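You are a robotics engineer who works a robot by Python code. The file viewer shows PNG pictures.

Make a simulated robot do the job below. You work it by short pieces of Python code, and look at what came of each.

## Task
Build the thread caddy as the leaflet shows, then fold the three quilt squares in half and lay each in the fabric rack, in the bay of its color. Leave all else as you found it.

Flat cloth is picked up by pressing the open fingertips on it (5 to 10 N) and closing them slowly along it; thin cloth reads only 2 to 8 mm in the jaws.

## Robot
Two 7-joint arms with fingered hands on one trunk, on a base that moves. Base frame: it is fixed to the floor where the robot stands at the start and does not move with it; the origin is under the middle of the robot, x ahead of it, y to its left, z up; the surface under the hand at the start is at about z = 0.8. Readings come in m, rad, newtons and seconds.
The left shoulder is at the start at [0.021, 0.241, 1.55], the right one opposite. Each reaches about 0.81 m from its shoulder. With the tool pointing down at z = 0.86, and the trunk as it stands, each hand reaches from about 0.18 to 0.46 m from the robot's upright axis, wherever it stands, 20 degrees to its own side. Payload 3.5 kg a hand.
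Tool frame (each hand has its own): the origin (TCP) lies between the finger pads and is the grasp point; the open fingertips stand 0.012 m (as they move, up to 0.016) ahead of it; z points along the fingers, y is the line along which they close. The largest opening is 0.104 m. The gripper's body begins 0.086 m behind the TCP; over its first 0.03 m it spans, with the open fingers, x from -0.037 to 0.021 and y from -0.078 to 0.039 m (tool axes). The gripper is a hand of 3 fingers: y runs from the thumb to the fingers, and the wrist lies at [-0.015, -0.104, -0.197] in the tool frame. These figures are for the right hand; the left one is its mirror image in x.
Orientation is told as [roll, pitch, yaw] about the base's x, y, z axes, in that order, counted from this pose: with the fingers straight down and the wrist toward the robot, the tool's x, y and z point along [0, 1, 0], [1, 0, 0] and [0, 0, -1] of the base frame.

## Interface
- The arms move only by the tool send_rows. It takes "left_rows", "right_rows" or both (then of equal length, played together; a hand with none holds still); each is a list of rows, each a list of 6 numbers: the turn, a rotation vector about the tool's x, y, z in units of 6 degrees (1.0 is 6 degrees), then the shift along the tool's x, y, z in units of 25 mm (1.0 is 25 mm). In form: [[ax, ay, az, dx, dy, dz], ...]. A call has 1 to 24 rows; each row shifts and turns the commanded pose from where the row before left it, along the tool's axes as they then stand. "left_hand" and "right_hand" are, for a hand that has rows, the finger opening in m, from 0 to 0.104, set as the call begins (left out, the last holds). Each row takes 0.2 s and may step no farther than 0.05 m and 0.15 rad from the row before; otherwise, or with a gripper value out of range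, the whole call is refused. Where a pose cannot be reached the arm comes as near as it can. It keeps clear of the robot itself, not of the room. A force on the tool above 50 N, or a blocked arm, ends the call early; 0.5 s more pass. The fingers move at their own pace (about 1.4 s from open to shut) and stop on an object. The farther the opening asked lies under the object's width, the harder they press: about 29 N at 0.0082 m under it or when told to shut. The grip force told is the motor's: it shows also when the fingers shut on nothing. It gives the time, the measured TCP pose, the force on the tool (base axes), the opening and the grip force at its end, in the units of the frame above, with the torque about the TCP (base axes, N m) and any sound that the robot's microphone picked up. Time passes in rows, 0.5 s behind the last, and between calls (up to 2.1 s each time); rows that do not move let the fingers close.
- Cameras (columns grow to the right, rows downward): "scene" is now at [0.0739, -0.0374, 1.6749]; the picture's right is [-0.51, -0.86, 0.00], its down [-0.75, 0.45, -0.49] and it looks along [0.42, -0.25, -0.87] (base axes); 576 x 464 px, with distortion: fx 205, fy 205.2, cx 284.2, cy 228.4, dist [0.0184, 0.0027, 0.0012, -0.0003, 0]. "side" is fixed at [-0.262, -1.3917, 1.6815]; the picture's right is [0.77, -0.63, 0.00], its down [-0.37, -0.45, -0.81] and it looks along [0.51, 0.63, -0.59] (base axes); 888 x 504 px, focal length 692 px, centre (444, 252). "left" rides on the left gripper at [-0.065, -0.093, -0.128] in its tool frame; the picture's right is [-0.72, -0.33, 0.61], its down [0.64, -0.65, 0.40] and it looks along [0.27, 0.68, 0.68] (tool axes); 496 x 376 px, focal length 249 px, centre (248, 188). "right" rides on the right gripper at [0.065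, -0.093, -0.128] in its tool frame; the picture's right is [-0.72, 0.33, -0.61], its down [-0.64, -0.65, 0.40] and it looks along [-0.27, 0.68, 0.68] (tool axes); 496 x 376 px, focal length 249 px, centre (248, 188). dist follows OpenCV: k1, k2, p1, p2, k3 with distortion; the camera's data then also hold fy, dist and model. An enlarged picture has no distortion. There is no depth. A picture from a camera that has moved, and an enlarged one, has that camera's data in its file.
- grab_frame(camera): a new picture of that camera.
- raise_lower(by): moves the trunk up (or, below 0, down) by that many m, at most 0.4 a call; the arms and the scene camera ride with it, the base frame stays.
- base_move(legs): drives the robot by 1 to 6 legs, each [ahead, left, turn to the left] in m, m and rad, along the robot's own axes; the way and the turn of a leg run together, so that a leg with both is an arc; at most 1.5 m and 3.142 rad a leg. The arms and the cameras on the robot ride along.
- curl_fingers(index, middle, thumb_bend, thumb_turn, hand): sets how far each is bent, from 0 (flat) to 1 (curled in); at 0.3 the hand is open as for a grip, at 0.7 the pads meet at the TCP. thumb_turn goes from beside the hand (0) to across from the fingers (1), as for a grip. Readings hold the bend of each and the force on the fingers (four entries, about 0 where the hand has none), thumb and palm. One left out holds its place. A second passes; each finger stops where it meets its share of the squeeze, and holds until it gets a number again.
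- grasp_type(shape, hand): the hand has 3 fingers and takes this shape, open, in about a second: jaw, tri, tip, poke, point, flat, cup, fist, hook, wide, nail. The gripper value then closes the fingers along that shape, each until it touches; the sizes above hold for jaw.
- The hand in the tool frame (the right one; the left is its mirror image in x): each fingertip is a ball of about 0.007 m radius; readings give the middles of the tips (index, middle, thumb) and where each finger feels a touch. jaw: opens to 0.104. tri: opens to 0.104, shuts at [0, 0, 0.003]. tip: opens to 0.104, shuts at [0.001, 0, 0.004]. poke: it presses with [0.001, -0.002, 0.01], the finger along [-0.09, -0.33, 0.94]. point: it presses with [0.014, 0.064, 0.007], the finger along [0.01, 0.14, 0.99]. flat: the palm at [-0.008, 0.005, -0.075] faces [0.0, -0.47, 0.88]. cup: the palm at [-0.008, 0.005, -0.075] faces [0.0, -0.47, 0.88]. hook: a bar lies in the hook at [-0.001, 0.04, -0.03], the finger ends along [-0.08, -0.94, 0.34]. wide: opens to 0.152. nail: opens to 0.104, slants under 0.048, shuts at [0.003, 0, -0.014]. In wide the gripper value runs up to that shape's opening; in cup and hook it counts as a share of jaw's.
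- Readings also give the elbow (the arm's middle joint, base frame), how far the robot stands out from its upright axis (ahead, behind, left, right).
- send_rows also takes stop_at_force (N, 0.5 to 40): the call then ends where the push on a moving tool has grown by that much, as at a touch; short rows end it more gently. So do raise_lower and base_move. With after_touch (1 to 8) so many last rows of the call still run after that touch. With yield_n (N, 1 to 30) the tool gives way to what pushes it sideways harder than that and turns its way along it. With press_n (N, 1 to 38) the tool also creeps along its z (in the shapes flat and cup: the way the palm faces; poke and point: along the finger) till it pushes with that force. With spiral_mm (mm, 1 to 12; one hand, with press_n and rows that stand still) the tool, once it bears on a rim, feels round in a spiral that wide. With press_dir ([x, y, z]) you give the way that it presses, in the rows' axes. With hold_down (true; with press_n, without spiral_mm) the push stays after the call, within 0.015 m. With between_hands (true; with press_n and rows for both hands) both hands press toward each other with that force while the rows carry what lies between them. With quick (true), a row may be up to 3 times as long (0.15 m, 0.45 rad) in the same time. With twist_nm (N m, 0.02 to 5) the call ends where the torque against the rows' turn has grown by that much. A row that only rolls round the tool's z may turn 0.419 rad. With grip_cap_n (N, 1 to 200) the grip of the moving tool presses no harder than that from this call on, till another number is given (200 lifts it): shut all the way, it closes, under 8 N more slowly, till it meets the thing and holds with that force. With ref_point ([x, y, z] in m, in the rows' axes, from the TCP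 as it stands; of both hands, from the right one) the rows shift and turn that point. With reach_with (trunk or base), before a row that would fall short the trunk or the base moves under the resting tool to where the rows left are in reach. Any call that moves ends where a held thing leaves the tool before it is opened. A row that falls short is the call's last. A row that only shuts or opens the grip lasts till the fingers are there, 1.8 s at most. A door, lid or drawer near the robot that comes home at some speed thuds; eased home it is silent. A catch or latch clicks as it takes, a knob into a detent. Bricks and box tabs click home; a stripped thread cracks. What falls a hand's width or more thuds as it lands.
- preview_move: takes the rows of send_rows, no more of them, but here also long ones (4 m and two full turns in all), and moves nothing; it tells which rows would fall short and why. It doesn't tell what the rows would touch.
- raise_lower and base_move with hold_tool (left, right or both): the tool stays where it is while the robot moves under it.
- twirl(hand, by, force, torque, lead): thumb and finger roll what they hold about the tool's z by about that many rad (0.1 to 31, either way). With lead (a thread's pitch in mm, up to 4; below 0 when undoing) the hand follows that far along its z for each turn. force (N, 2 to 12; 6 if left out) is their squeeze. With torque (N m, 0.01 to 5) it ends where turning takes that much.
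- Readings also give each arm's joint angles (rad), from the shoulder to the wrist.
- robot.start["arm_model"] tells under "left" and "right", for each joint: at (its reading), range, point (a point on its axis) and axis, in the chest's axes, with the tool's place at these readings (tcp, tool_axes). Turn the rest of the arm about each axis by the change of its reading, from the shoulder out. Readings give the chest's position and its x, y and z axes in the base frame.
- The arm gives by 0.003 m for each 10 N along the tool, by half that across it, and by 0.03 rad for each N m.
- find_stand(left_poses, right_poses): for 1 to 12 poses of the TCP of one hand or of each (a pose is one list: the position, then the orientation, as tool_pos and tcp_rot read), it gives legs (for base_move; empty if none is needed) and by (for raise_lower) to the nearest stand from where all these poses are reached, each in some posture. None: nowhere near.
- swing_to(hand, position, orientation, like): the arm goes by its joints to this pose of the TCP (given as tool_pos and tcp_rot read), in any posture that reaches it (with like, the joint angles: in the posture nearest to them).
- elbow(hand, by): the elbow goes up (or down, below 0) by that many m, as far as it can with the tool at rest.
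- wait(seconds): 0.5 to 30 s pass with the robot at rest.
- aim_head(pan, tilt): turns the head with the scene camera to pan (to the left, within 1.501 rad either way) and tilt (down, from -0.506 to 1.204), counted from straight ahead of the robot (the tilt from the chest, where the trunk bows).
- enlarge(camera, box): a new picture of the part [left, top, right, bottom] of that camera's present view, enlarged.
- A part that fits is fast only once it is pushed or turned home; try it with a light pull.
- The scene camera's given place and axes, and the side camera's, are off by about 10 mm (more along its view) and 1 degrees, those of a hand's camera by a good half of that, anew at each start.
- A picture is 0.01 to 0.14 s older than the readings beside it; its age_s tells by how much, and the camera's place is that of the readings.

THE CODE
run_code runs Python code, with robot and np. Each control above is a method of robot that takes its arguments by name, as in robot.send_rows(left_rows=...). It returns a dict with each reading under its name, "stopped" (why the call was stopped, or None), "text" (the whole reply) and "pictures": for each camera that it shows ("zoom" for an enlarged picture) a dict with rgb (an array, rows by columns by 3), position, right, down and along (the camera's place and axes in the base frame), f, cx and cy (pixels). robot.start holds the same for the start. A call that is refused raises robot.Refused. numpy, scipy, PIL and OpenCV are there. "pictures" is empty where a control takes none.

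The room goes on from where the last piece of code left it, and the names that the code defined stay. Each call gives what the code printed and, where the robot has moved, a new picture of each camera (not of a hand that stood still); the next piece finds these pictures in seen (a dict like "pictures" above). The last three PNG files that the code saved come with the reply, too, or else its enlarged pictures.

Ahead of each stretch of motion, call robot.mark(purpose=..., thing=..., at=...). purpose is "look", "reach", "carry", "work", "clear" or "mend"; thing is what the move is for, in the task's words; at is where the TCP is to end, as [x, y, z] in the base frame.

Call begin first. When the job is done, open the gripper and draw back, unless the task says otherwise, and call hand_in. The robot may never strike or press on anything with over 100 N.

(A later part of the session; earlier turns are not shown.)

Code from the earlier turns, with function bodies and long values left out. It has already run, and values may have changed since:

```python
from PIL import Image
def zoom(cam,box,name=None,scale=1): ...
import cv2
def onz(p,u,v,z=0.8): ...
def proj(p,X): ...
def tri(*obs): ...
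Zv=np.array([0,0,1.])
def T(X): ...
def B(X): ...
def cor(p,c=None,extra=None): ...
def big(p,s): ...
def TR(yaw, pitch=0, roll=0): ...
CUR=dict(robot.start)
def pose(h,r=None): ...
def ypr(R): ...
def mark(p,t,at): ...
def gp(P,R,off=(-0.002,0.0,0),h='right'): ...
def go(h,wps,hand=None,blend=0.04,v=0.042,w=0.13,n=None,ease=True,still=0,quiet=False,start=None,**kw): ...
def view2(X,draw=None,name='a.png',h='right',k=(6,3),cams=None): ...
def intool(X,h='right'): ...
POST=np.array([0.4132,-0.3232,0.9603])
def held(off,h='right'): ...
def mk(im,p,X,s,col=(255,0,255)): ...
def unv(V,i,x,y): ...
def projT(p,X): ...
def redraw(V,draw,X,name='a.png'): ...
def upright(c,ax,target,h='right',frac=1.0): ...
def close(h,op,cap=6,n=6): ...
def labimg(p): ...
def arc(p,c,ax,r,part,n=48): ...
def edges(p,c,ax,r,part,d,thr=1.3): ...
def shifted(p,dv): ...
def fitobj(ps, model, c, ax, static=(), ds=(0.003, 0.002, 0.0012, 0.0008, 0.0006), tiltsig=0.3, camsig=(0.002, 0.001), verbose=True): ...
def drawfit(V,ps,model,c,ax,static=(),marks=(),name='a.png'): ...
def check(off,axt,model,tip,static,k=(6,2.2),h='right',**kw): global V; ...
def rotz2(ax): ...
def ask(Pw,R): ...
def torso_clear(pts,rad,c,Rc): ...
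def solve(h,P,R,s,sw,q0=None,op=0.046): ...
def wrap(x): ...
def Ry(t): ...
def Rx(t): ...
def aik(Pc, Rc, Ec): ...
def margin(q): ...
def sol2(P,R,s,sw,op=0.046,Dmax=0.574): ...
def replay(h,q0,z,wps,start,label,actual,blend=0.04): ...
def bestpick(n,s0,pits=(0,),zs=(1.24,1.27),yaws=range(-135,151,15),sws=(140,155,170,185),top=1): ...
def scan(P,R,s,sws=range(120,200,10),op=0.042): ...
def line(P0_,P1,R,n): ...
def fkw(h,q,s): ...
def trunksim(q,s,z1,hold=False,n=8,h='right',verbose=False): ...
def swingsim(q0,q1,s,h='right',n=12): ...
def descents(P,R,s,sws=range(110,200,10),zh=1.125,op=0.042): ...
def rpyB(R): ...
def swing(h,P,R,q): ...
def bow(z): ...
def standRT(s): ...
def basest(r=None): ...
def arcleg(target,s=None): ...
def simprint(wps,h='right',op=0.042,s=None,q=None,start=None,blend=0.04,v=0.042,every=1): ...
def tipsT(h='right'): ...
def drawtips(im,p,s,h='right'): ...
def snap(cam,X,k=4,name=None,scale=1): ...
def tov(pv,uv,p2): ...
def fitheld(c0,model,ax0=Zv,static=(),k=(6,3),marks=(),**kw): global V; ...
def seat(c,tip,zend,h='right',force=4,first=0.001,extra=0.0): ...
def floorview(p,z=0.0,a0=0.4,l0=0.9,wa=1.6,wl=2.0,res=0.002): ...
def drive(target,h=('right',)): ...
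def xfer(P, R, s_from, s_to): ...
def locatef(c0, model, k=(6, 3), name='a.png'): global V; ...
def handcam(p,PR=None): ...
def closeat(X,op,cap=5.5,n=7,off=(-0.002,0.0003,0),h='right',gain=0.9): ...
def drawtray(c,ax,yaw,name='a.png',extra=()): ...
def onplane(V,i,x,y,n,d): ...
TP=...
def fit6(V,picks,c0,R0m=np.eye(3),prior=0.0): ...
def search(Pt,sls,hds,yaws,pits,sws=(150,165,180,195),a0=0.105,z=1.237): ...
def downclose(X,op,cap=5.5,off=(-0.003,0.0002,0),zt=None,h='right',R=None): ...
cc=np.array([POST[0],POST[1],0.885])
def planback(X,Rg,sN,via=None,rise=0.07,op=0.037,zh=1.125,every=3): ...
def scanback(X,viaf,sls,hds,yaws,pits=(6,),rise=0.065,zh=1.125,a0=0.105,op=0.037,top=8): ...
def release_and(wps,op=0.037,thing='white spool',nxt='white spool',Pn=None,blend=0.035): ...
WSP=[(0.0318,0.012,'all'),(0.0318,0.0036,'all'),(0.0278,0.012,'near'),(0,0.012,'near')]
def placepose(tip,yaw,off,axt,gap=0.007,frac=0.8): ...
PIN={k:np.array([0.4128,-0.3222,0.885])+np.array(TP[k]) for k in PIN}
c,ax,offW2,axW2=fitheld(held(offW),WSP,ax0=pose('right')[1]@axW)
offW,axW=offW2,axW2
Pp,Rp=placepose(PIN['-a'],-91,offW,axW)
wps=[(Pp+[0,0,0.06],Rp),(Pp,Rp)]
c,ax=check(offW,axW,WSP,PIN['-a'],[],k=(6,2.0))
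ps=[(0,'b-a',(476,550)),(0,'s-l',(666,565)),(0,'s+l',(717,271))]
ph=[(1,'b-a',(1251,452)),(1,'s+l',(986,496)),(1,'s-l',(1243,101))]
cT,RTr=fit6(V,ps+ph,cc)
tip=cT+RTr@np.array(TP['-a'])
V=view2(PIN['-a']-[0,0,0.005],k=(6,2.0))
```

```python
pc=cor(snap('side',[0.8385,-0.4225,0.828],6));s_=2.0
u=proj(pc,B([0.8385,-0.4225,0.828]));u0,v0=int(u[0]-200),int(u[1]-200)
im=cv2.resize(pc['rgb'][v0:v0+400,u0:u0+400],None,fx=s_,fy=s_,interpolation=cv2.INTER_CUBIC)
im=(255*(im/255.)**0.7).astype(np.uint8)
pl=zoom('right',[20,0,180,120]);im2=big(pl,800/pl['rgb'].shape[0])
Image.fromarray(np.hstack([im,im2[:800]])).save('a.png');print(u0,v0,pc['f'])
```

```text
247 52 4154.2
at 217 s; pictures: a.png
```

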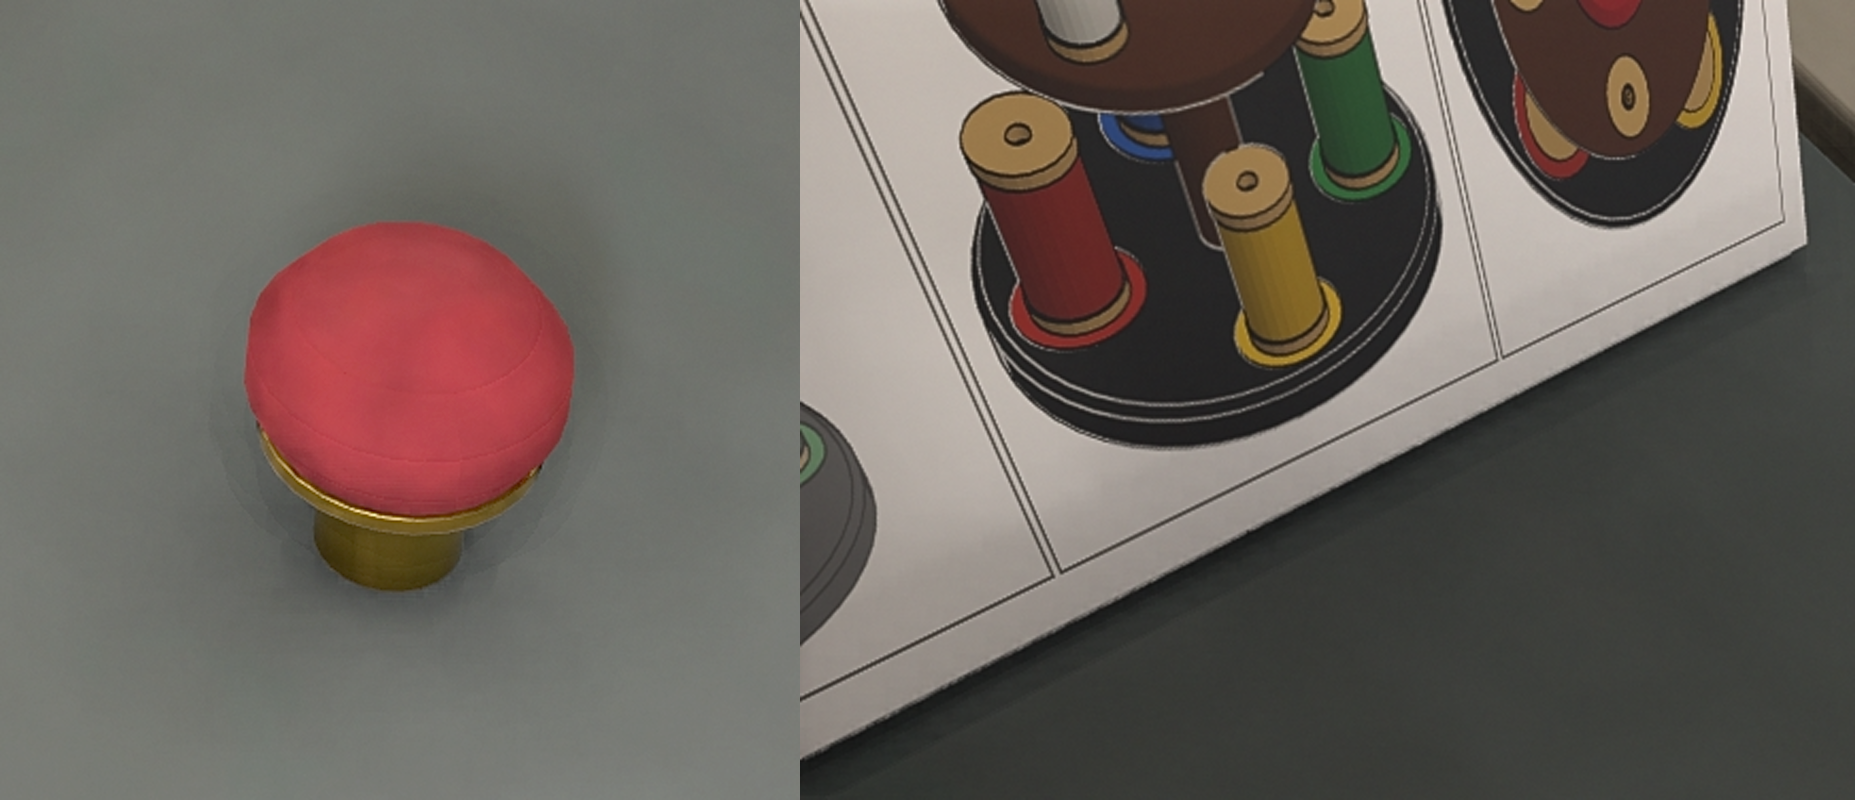

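```python
Xc=np.array([0.8385,-0.4225,0.837])
scanback(Xc,lambda Pf,Rf:[],(-0.38,-0.34,-0.30),(76,81,86),(-95,-105,-115),pits=(2,),top=12,op=0.062,zh=1.13)
```

```text
(0.03, 'leaf', -0.34, 81, -105, 2, 161, 0.538, 0.23, [0.11, 1.64, -1.26, 0.99, 2.07, -1.13, 2.45])
(0.03, 'leaf', -0.34, 86, -105, 2, 175, 0.541, 0.21, [0.32, 1.66, -1.7, 0.96, 2.31, -1.02, 2.33])
(0.03, 'leaf', -0.34, 86, -115, 2, 177, 0.557, 0.25, [0.31, 1.59, -1.73, 0.8, 2.46, -1.15, 2.34])
(0.03, 'leaf', -0.3, 81, -105, 2, 169, 0.54, 0.22, [0.24, 1.66, -1.53, 0.97, 2.18, -1.04, 2.35])
(0.03, 'leaf', -0.3, 81, -115, 2, 169, 0.556, 0.26, [0.23, 1.59, -1.53, 0.81, 2.3, -1.17, 2.37])
(0.029, 'leaf', -0.38, 86, -105, 2, 166, 0.541, 0.22, [0.18, 1.65, -1.43, 0.96, 2.18, -1.11, 2.43])
(0.029, 'leaf', -0.38, 86, -115, 2, 166, 0.556, 0.27, [0.18, 1.58, -1.42, 0.8, 2.29, -1.23, 2.46])
(0.029, 'leaf', -0.34, 81, -115, 2, 158, 0.554, 0.27, [0.11, 1.58, -1.22, 0.83, 2.14, -1.25, 2.48])
(0.029, 'leaf', -0.3, 86, -105, 2, -176, 0.544, 0.2, [0.49, 1.65, -2.01, 0.93, 2.45, -0.95, 2.2])
(0.028, 'leaf', -0.3, 76, -105, 2, 154, 0.538, 0.24, [0.03, 1.63, -1.08, 0.99, 1.94, -1.16, 2.45])
(0.027, 'leaf', -0.38, 81, -105, 2, 150, 0.54, 0.24, [-0.03, 1.61, -0.96, 0.97, 1.93, -1.24, 2.53])
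(0.027, 'leaf', -0.3, 86, -115, 2, -170, 0.56, 0.19, [0.47, 1.57, -2.1, 0.76, 2.67, -1.09, 2.2])
at 217 s; pictures: none, as the robot has not moved
```

```python
Rg=TR(-103,2);sN=(0.103,-0.34,83,1.237)
wps,Pg=planback(Xc,Rg,sN,rise=0.085,every=2,zh=1.125)
release_and(wps,Pn=Pg,nxt='pincushion')
V=view2(POST-[0,0,0.05],k=(5,2.5))
```

```text
[ 0.369 -0.324  0.936] [-91.   1.   3.] [-0.01  2.09 -1.09  1.64  1.93 -1.03  2.69] e0.000 sw162 0.031 tray torso 0.31
[ 0.371 -0.329  1.007] [-92.   1.   2.] [ 0.08  2.26 -1.14  1.68  2.04 -1.11  2.55] e0.000 sw162 0.050 post torso 0.30
[ 0.39  -0.372  1.067] [-98.   2.   1.] [ 0.19  2.33 -1.26  1.53  2.16 -1.24  2.35] e0.000 sw162 0.098 post torso 0.29
[ 0.405 -0.41   1.116] [-103.    2.    0.] [ 0.24  2.34 -1.34  1.33  2.23 -1.39  2.19] e0.000 sw162 0.155 post torso 0.29
[ 0.408 -0.416  1.125] [-104.    2.    0.] [ 0.25  2.34 -1.35  1.29  2.24 -1.42  2.16] e0.000 sw162 0.166 post torso 0.29
8 rows; descent:
[ 0.833 -0.423  1.106] [-103.    2.    0.] [ 0.25  2.31 -1.36  1.3   2.24 -1.38  2.19] e0.000 sw162 0.063 wall torso 0.29
[ 0.84  -0.423  1.032] [-103.    2.    0.] [ 0.24  2.16 -1.4   1.29  2.21 -1.26  2.27] e0.000 sw163 0.056 wall torso 0.30
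[ 0.841 -0.423  0.954] [-103.    2.    0.] [ 0.22  1.99 -1.43  1.23  2.18 -1.15  2.35] e0.000 sw165 0.054 wall torso 0.31
[ 0.841 -0.423  0.876] [-103.    2.    0.] [ 0.2   1.78 -1.44  1.1   2.15 -1.08  2.39] e0.000 sw166 0.054 wall torso 0.33
[ 0.841 -0.423  0.837] [-103.    2.    0.] [ 0.2   1.66 -1.44  0.99  2.14 -1.06  2.39] e0.000 sw166 0.028 leaf torso 0.33
released 0.0364 [0.1, 0.0, 0.1, 0.1, 0.0, 0.0]
t 220.7 stopped None stand [-0.3135 -0.2844 82.0021  1.237 ]
right P [ 0.4089 -0.417   1.1229] ypr [-103.9    1.9    0.1] F [-0.7  1.   0.5] op 0.0368 grip 0.2 
   q [0.258, 2.34, -1.356, 1.292, 2.238, -1.408, 2.166] E [ 0.1579 -0.3522  1.4244] sw 163 D 0.498 clr (np.float64(0.16417828080486357), 'post')
   fingers [0.0, 0.0, 0.1, 0.0, 0.1, 0.0] [[0.0056, 0.0249, 0.0037], [-0.011, 0.0256, 0.004], [0.0002, -0.0258, 0.0026]]
{"right joints allow a turn about the tool's z of": [0.873, -3.665]}
   miss mm [ 0.7 -0.9 -2.1]
at 221 s; pictures: scene, right, side, a.png
```

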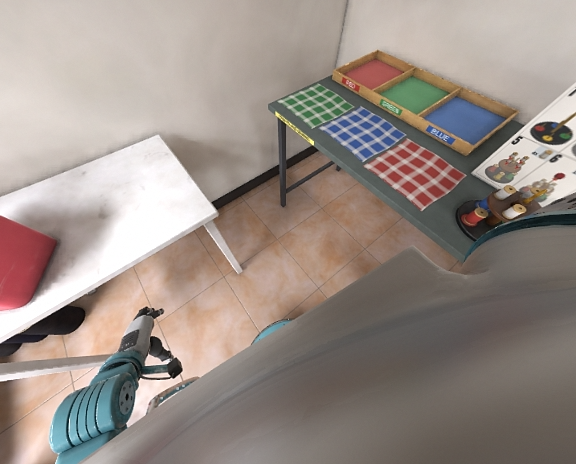

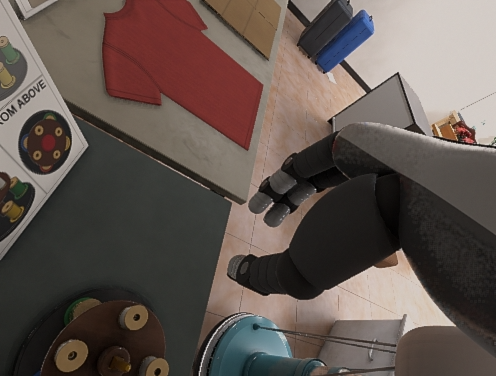

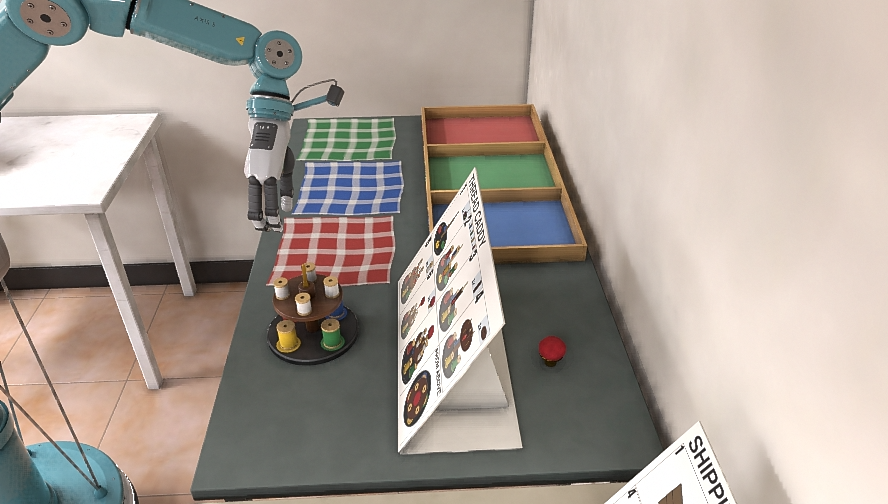

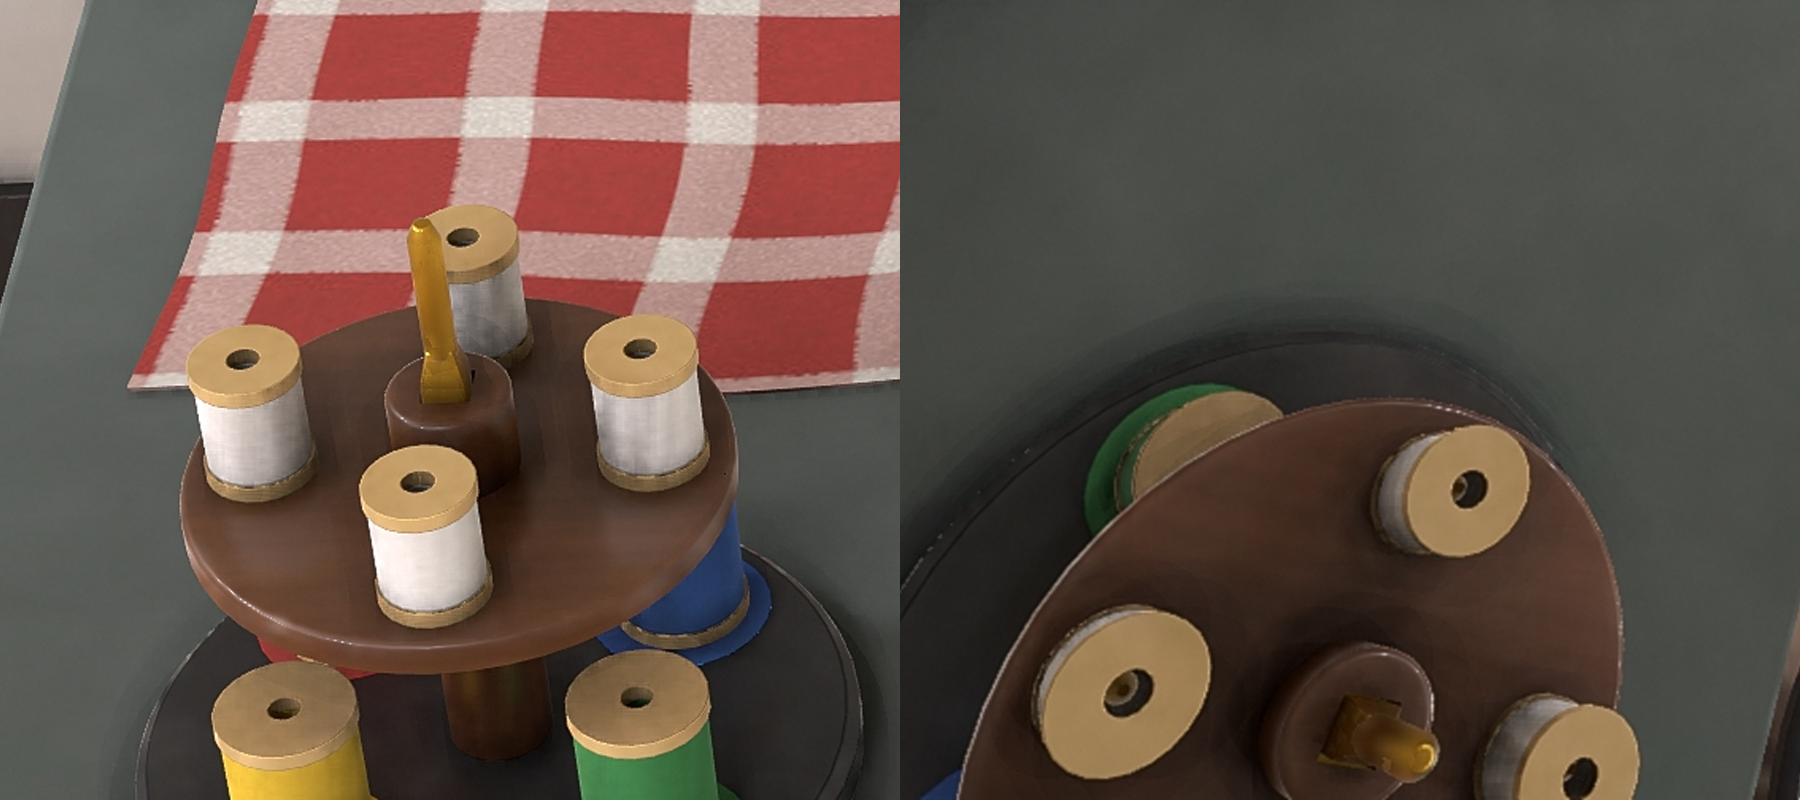

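```python
drive((0.103,-0.34,83))
seq,rows,q2=simprint([(Pg+[0,0,0.18],Rg),(Pg,Rg)],op=0.062,every=2)
def cushdraw(c,ax,name='a.png',extra=()):
    ims=[]
    for p,s,u in V:
        im=big(p,s);im=(255*(im/255.)**0.8).astype(np.uint8)
        for hh,rr,part in CUSH:
            for x in projT(p,arc(p,c+ax*hh,ax,rr,part))[0]: cv2.circle(im,tuple(np.round(((x+0.5)*s-0.5)*16).astype(int)),14,(0,255,255),-1,cv2.LINE_AA,4)
        # ellipsoid outline
        th,ph=np.meshgrid(np.linspace(-0.6,np.pi/2,30),np.linspace(0,2*np.pi,90));e1=np.cross(ax,[0,1,0]);e1/=np.linalg.norm(e1);e2=np.cross(ax,e1)
        X=c+ax*(0.0355+0.0176*np.sin(th.ravel()))[:,None]+0.024*np.cos(th.ravel())[:,None]*(np.cos(ph.ravel())[:,None]*e1+np.sin(ph.ravel())[:,None]*e2)
        U=((projT(p,X)[0]+0.5)*s-0.5);hull=cv2.convexHull(U.astype(np.float32))[:,0]
        for x in hull: cv2.circle(im,tuple(np.round(x*16).astype(int)),14,(0,255,0),-1,cv2.LINE_AA,4)
        mk(im,p,c,s,(0,255,255))
        for X in extra: mk(im,p,X,s,(255,0,255))
        ims.append(im[:800,u:u+900])
    Image.fromarray(np.hstack(ims)).save(name)
CUSH=[(0,0.0108,'near'),(0.0225,0.0218,'near'),(0.0255,0.0218,'near')]
V=view2(Xc-[0,0,0.01],k=(6,5));cushdraw(np.array([0.8385,-0.4225,0.8007]),Zv)
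```

```text
t 223.4 stopped None stand [ 0.1099 -0.3044 82.7804  1.238 ]
right P [ 0.8336 -0.4263  1.1255] ypr [-103.     2.1    0.3] F [ 0.1 -0.5 -0.4] op 0.0368 grip 0.0 
   q [0.258, 2.344, -1.354, 1.295, 2.238, -1.41, 2.166] E [ 0.582  -0.3684  1.4225] sw 162 D 0.497 clr (np.float64(0.06297485730620625), 'wall')
   fingers [0.0, 0.0, 0.0, 0.0, 0.1, 0.0] [[0.0056, 0.0249, 0.0037], [-0.011, 0.0256, 0.004], [0.0002, -0.0258, 0.0026]]
   base [ 0.1054 -0.3404 82.7804  1.238 ]
[ 0.835 -0.426  1.106] [-103.    2.    0.] [ 0.25  2.31 -1.36  1.31  2.23 -1.37  2.19] e0.000 sw162 0.061 wall torso 0.29
[ 0.84  -0.424  1.032] [-103.    2.    0.] [ 0.24  2.16 -1.39  1.3   2.2  -1.26  2.28] e0.000 sw163 0.056 wall torso 0.30
[ 0.841 -0.423  0.954] [-103.    2.    0.] [ 0.22  1.99 -1.42  1.25  2.17 -1.15  2.36] e0.000 sw165 0.054 wall torso 0.31
[ 0.841 -0.423  0.876] [-103.    2.    0.] [ 0.2   1.78 -1.43  1.12  2.14 -1.08  2.4 ] e0.000 sw165 0.054 wall torso 0.33
[ 0.841 -0.423  0.837] [-103.    2.    0.] [ 0.19  1.66 -1.43  1.01  2.12 -1.06  2.41] e0.000 sw165 0.030 leaf torso 0.33
at 223 s; pictures: scene, right, left, side, a.png
```

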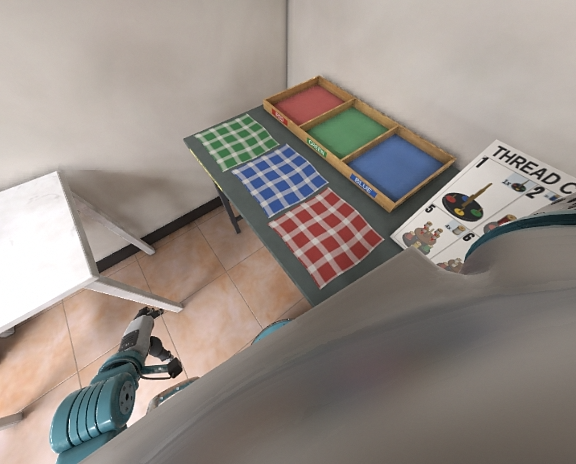

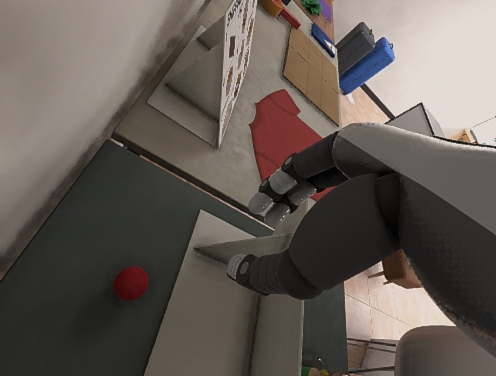

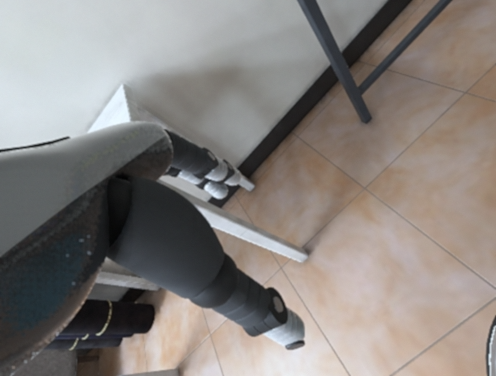

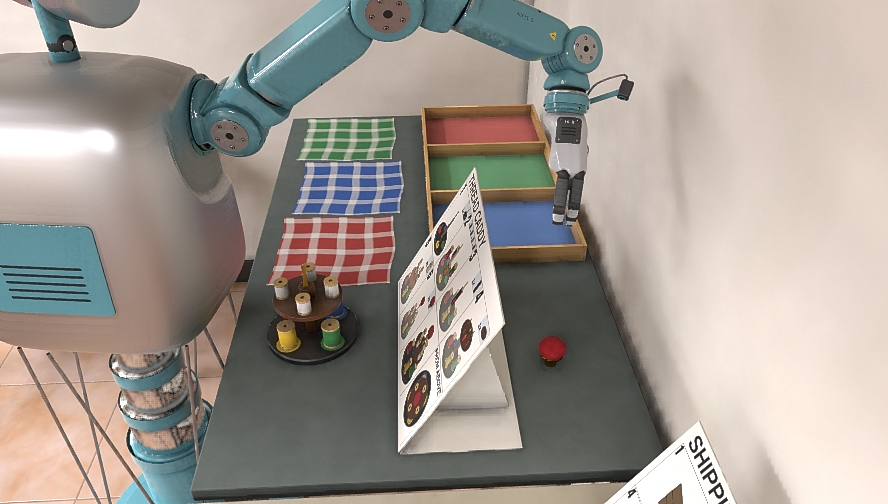

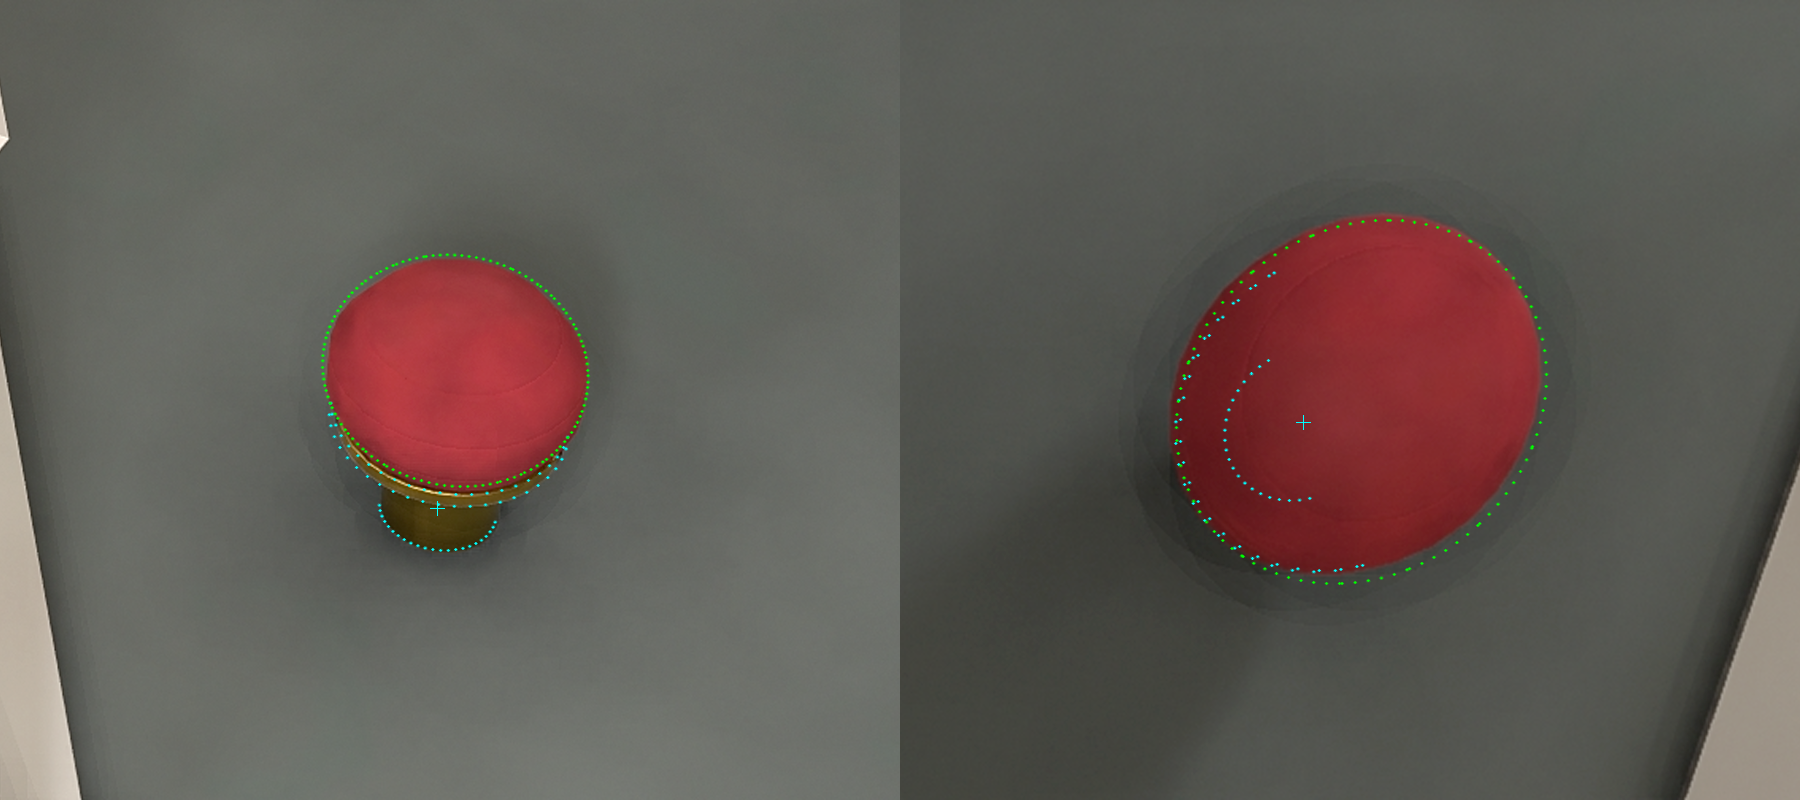

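```python
Rg=TR(-103,1);Xc=np.array([0.8397,-0.4228,0.8378]);Pg=gp(Xc,Rg,(-0.0022,0,0))
go('right',[(Pg+[0,0,0.18],Rg),(Pg,Rg)],v=0.038,hand=0.063)
print(intool(Xc))
V=view2(Xc-[0,0,0.005],k=(6,2.2));cushdraw(np.array([Xc[0],Xc[1],0.8007]),Zv)
```

```text
t 226.2 stopped None stand [ 0.1101 -0.3065 82.7843  1.2382]
right P [ 0.8428 -0.4228  0.8367] ypr [-103.1    0.9    0.1] F [ 0.6  0.5 -0.3] op 0.0611 grip 0.0 
   q [0.197, 1.649, -1.415, 0.991, 2.1, -1.087, 2.417] E [ 0.6533 -0.3491  1.2302] sw 164 D 0.539 clr (np.float64(0.028589406980741174), 'leaf')
   fingers [0.0, 0.0, 0.0, 0.1, 0.0, 0.0] [[0.0065, 0.0381, 0.0041], [-0.0111, 0.0376, 0.0035], [0.0002, -0.04, 0.0026]]
{"right joints allow a turn about the tool's z of": [0.349, -3.316]}
   miss mm [ 0.9  0.5 -1.1]
[-0.003   0.0007 -0.0011]
at 226 s; pictures: scene, right, side, a.png
```

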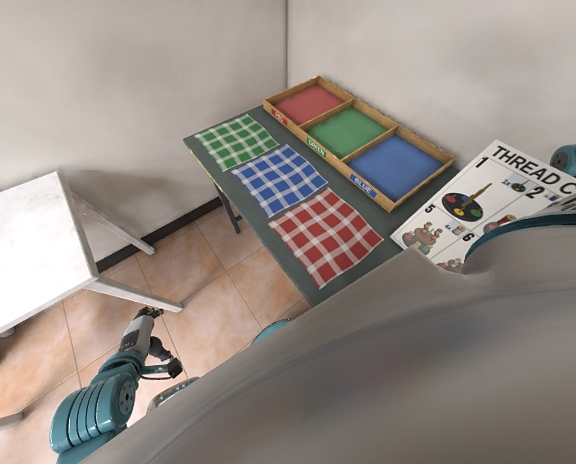

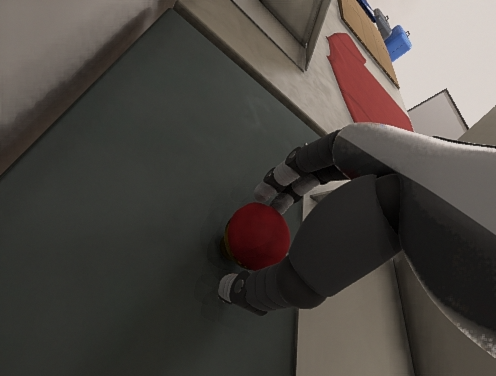

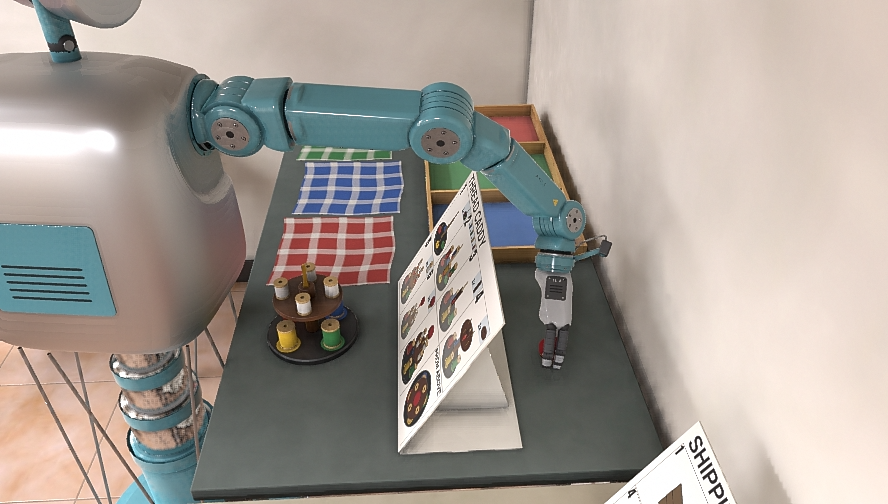

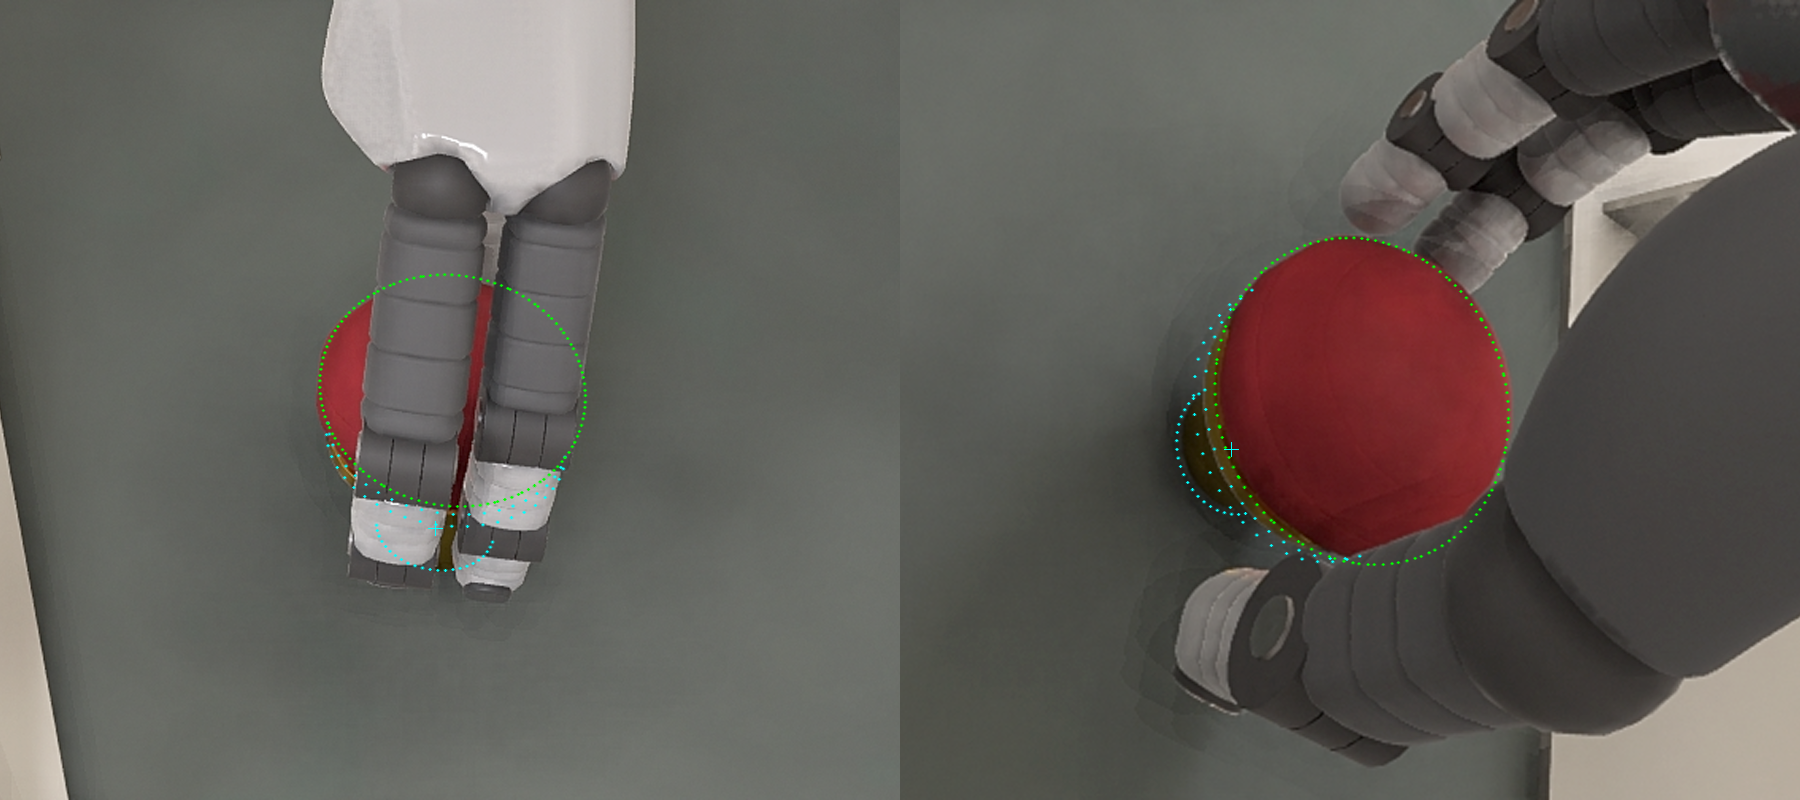

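```python
CUSH=[(0,0.0106,'near'),(0.0232,0.0208,'near'),(0.0258,0.0208,'near')]
close('right',0.039,cap=7,n=7)
V=view2(Xc-[0,0,0.005],k=(6,2.2));cushdraw(np.array([Xc[0],Xc[1],0.8007]),Zv)
```

```text
t 228.6 stopped None stand [ 0.1101 -0.3065 82.7885  1.2382]
right P [ 0.841  -0.4231  0.8361] ypr [-103.1    0.9    0.1] F [0.3 0.5 0.5] op 0.0407 grip 6.4 
   q [0.197, 1.653, -1.415, 0.998, 2.096, -1.086, 2.421] E [ 0.651  -0.3511  1.232 ] sw 164 D 0.537 clr (np.float64(0.027393622959403348), 'leaf')
   fingers [3.5, 1.6, 0.0, 0.0, 5.0, 0.0] [[0.0063, 0.0272, 0.0033], [-0.0107, 0.0295, 0.005], [0.0003, -0.0267, 0.0028]]
{'left_mean force': [0.09, -0.02, -0.09], 'right_mean force': [-0.05, -0.14, -0.01], 'right_touch': [[0.0047, 0.0223, 0.0041], [-0.0102, 0.0225, 0.0039], [-0.0016, -0.0222, 0.0032]], "right joints allow a turn about the tool's z of": [0.349, -3.316]}
at 229 s; pictures: scene, right, side, a.png
```

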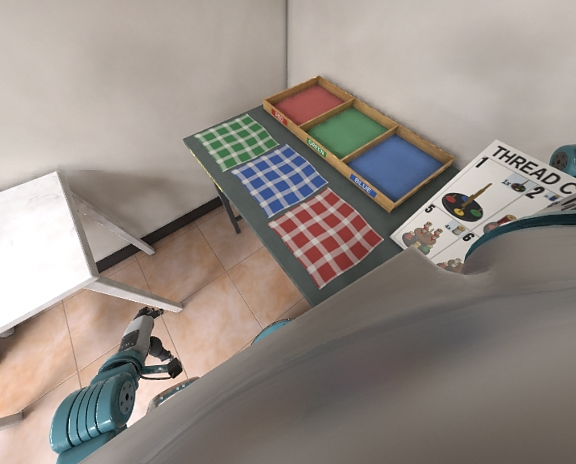

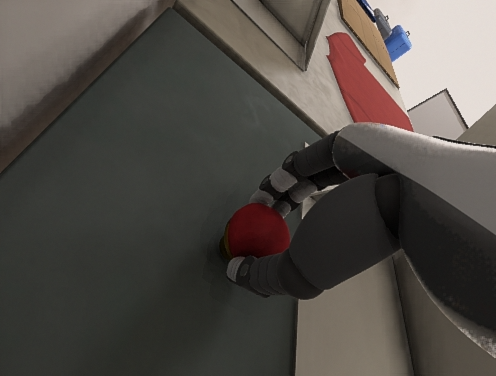

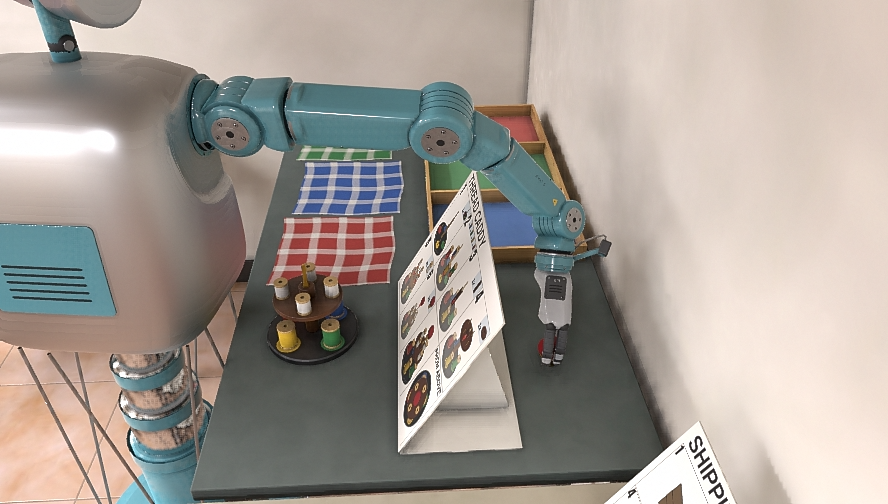

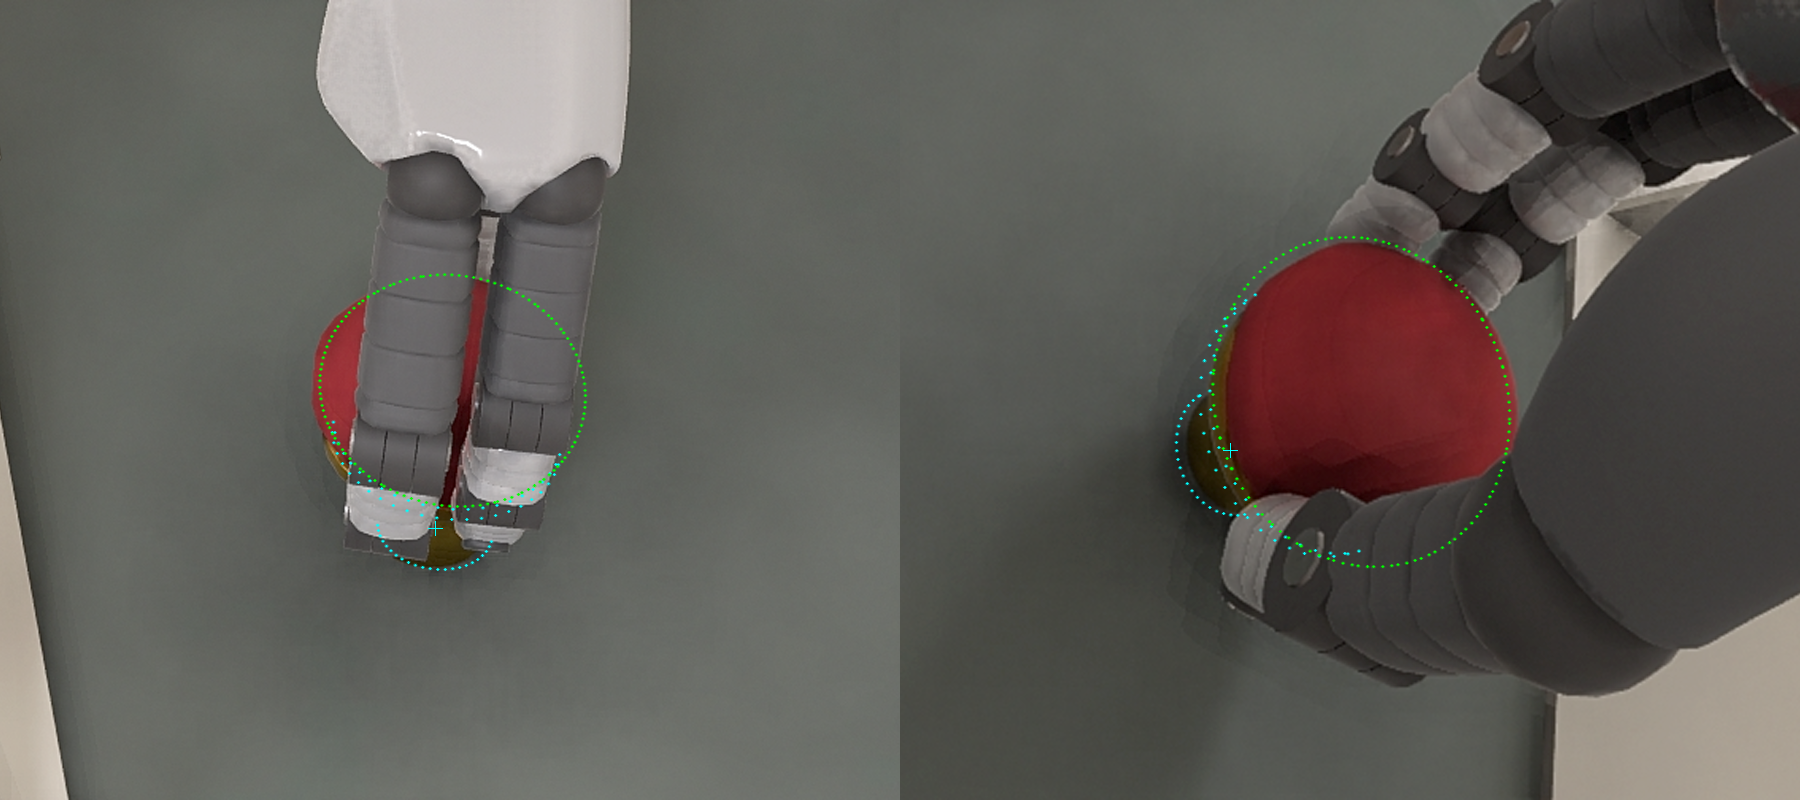

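```python
P,R=pose('right');offC=intool([0.8388,-0.4226,0.8007]);axC=R.T@Zv;print(offC,axC)
mark('carry','pincushion',POST+[0,0,0.01])
go('right',[(P+[0,0,0.06],R),([0.838,-0.423,1.14],R)],v=0.04,quiet=True)
print(pose('right')[0],CUR['right_finger forces'])
assert CUR['right_finger forces'][4]>1.5 and pose('right')[0][2]>1.13
drive((-0.30,-0.32,80))
P,R=pose('right');V=view2(P-[0,0,0.008],k=(6,2.2));cushdraw(P+R@offC,R@axC)
```

```text
[-0.0023  0.0006  0.0354] [ 0.001  -0.015  -0.9999]
[ 0.8386 -0.4245  1.1428] [3.5, 1.6, 0.0, 0.1, 5.0, 0.0]
t 233.8 stopped None stand [-0.297  -0.2819 79.8186  1.2369]
right P [ 0.4243 -0.4411  1.1423] ypr [-106.     0.9    0. ] F [-0.6  0.  -0.5] op 0.0407 grip 5.7 
   q [0.241, 2.346, -1.325, 1.234, 2.234, -1.477, 2.133] E [ 0.1744 -0.3632  1.4248] sw 163 D 0.507 clr (np.float64(0.19118704111022322), 'post')
   fingers [3.5, 1.6, 0.1, 0.0, 4.9, 0.1] [[0.0063, 0.0272, 0.0033], [-0.0107, 0.0295, 0.005], [0.0003, -0.0267, 0.0028]]
{'right_touch': [[0.0048, 0.0217, 0.0038], [-0.01, 0.0233, 0.004], [-0.0003, -0.0221, 0.0026]]}
   base [-0.3035 -0.3178 79.8186  1.2369]
at 234 s; pictures: scene, right, left, side, a.png
```

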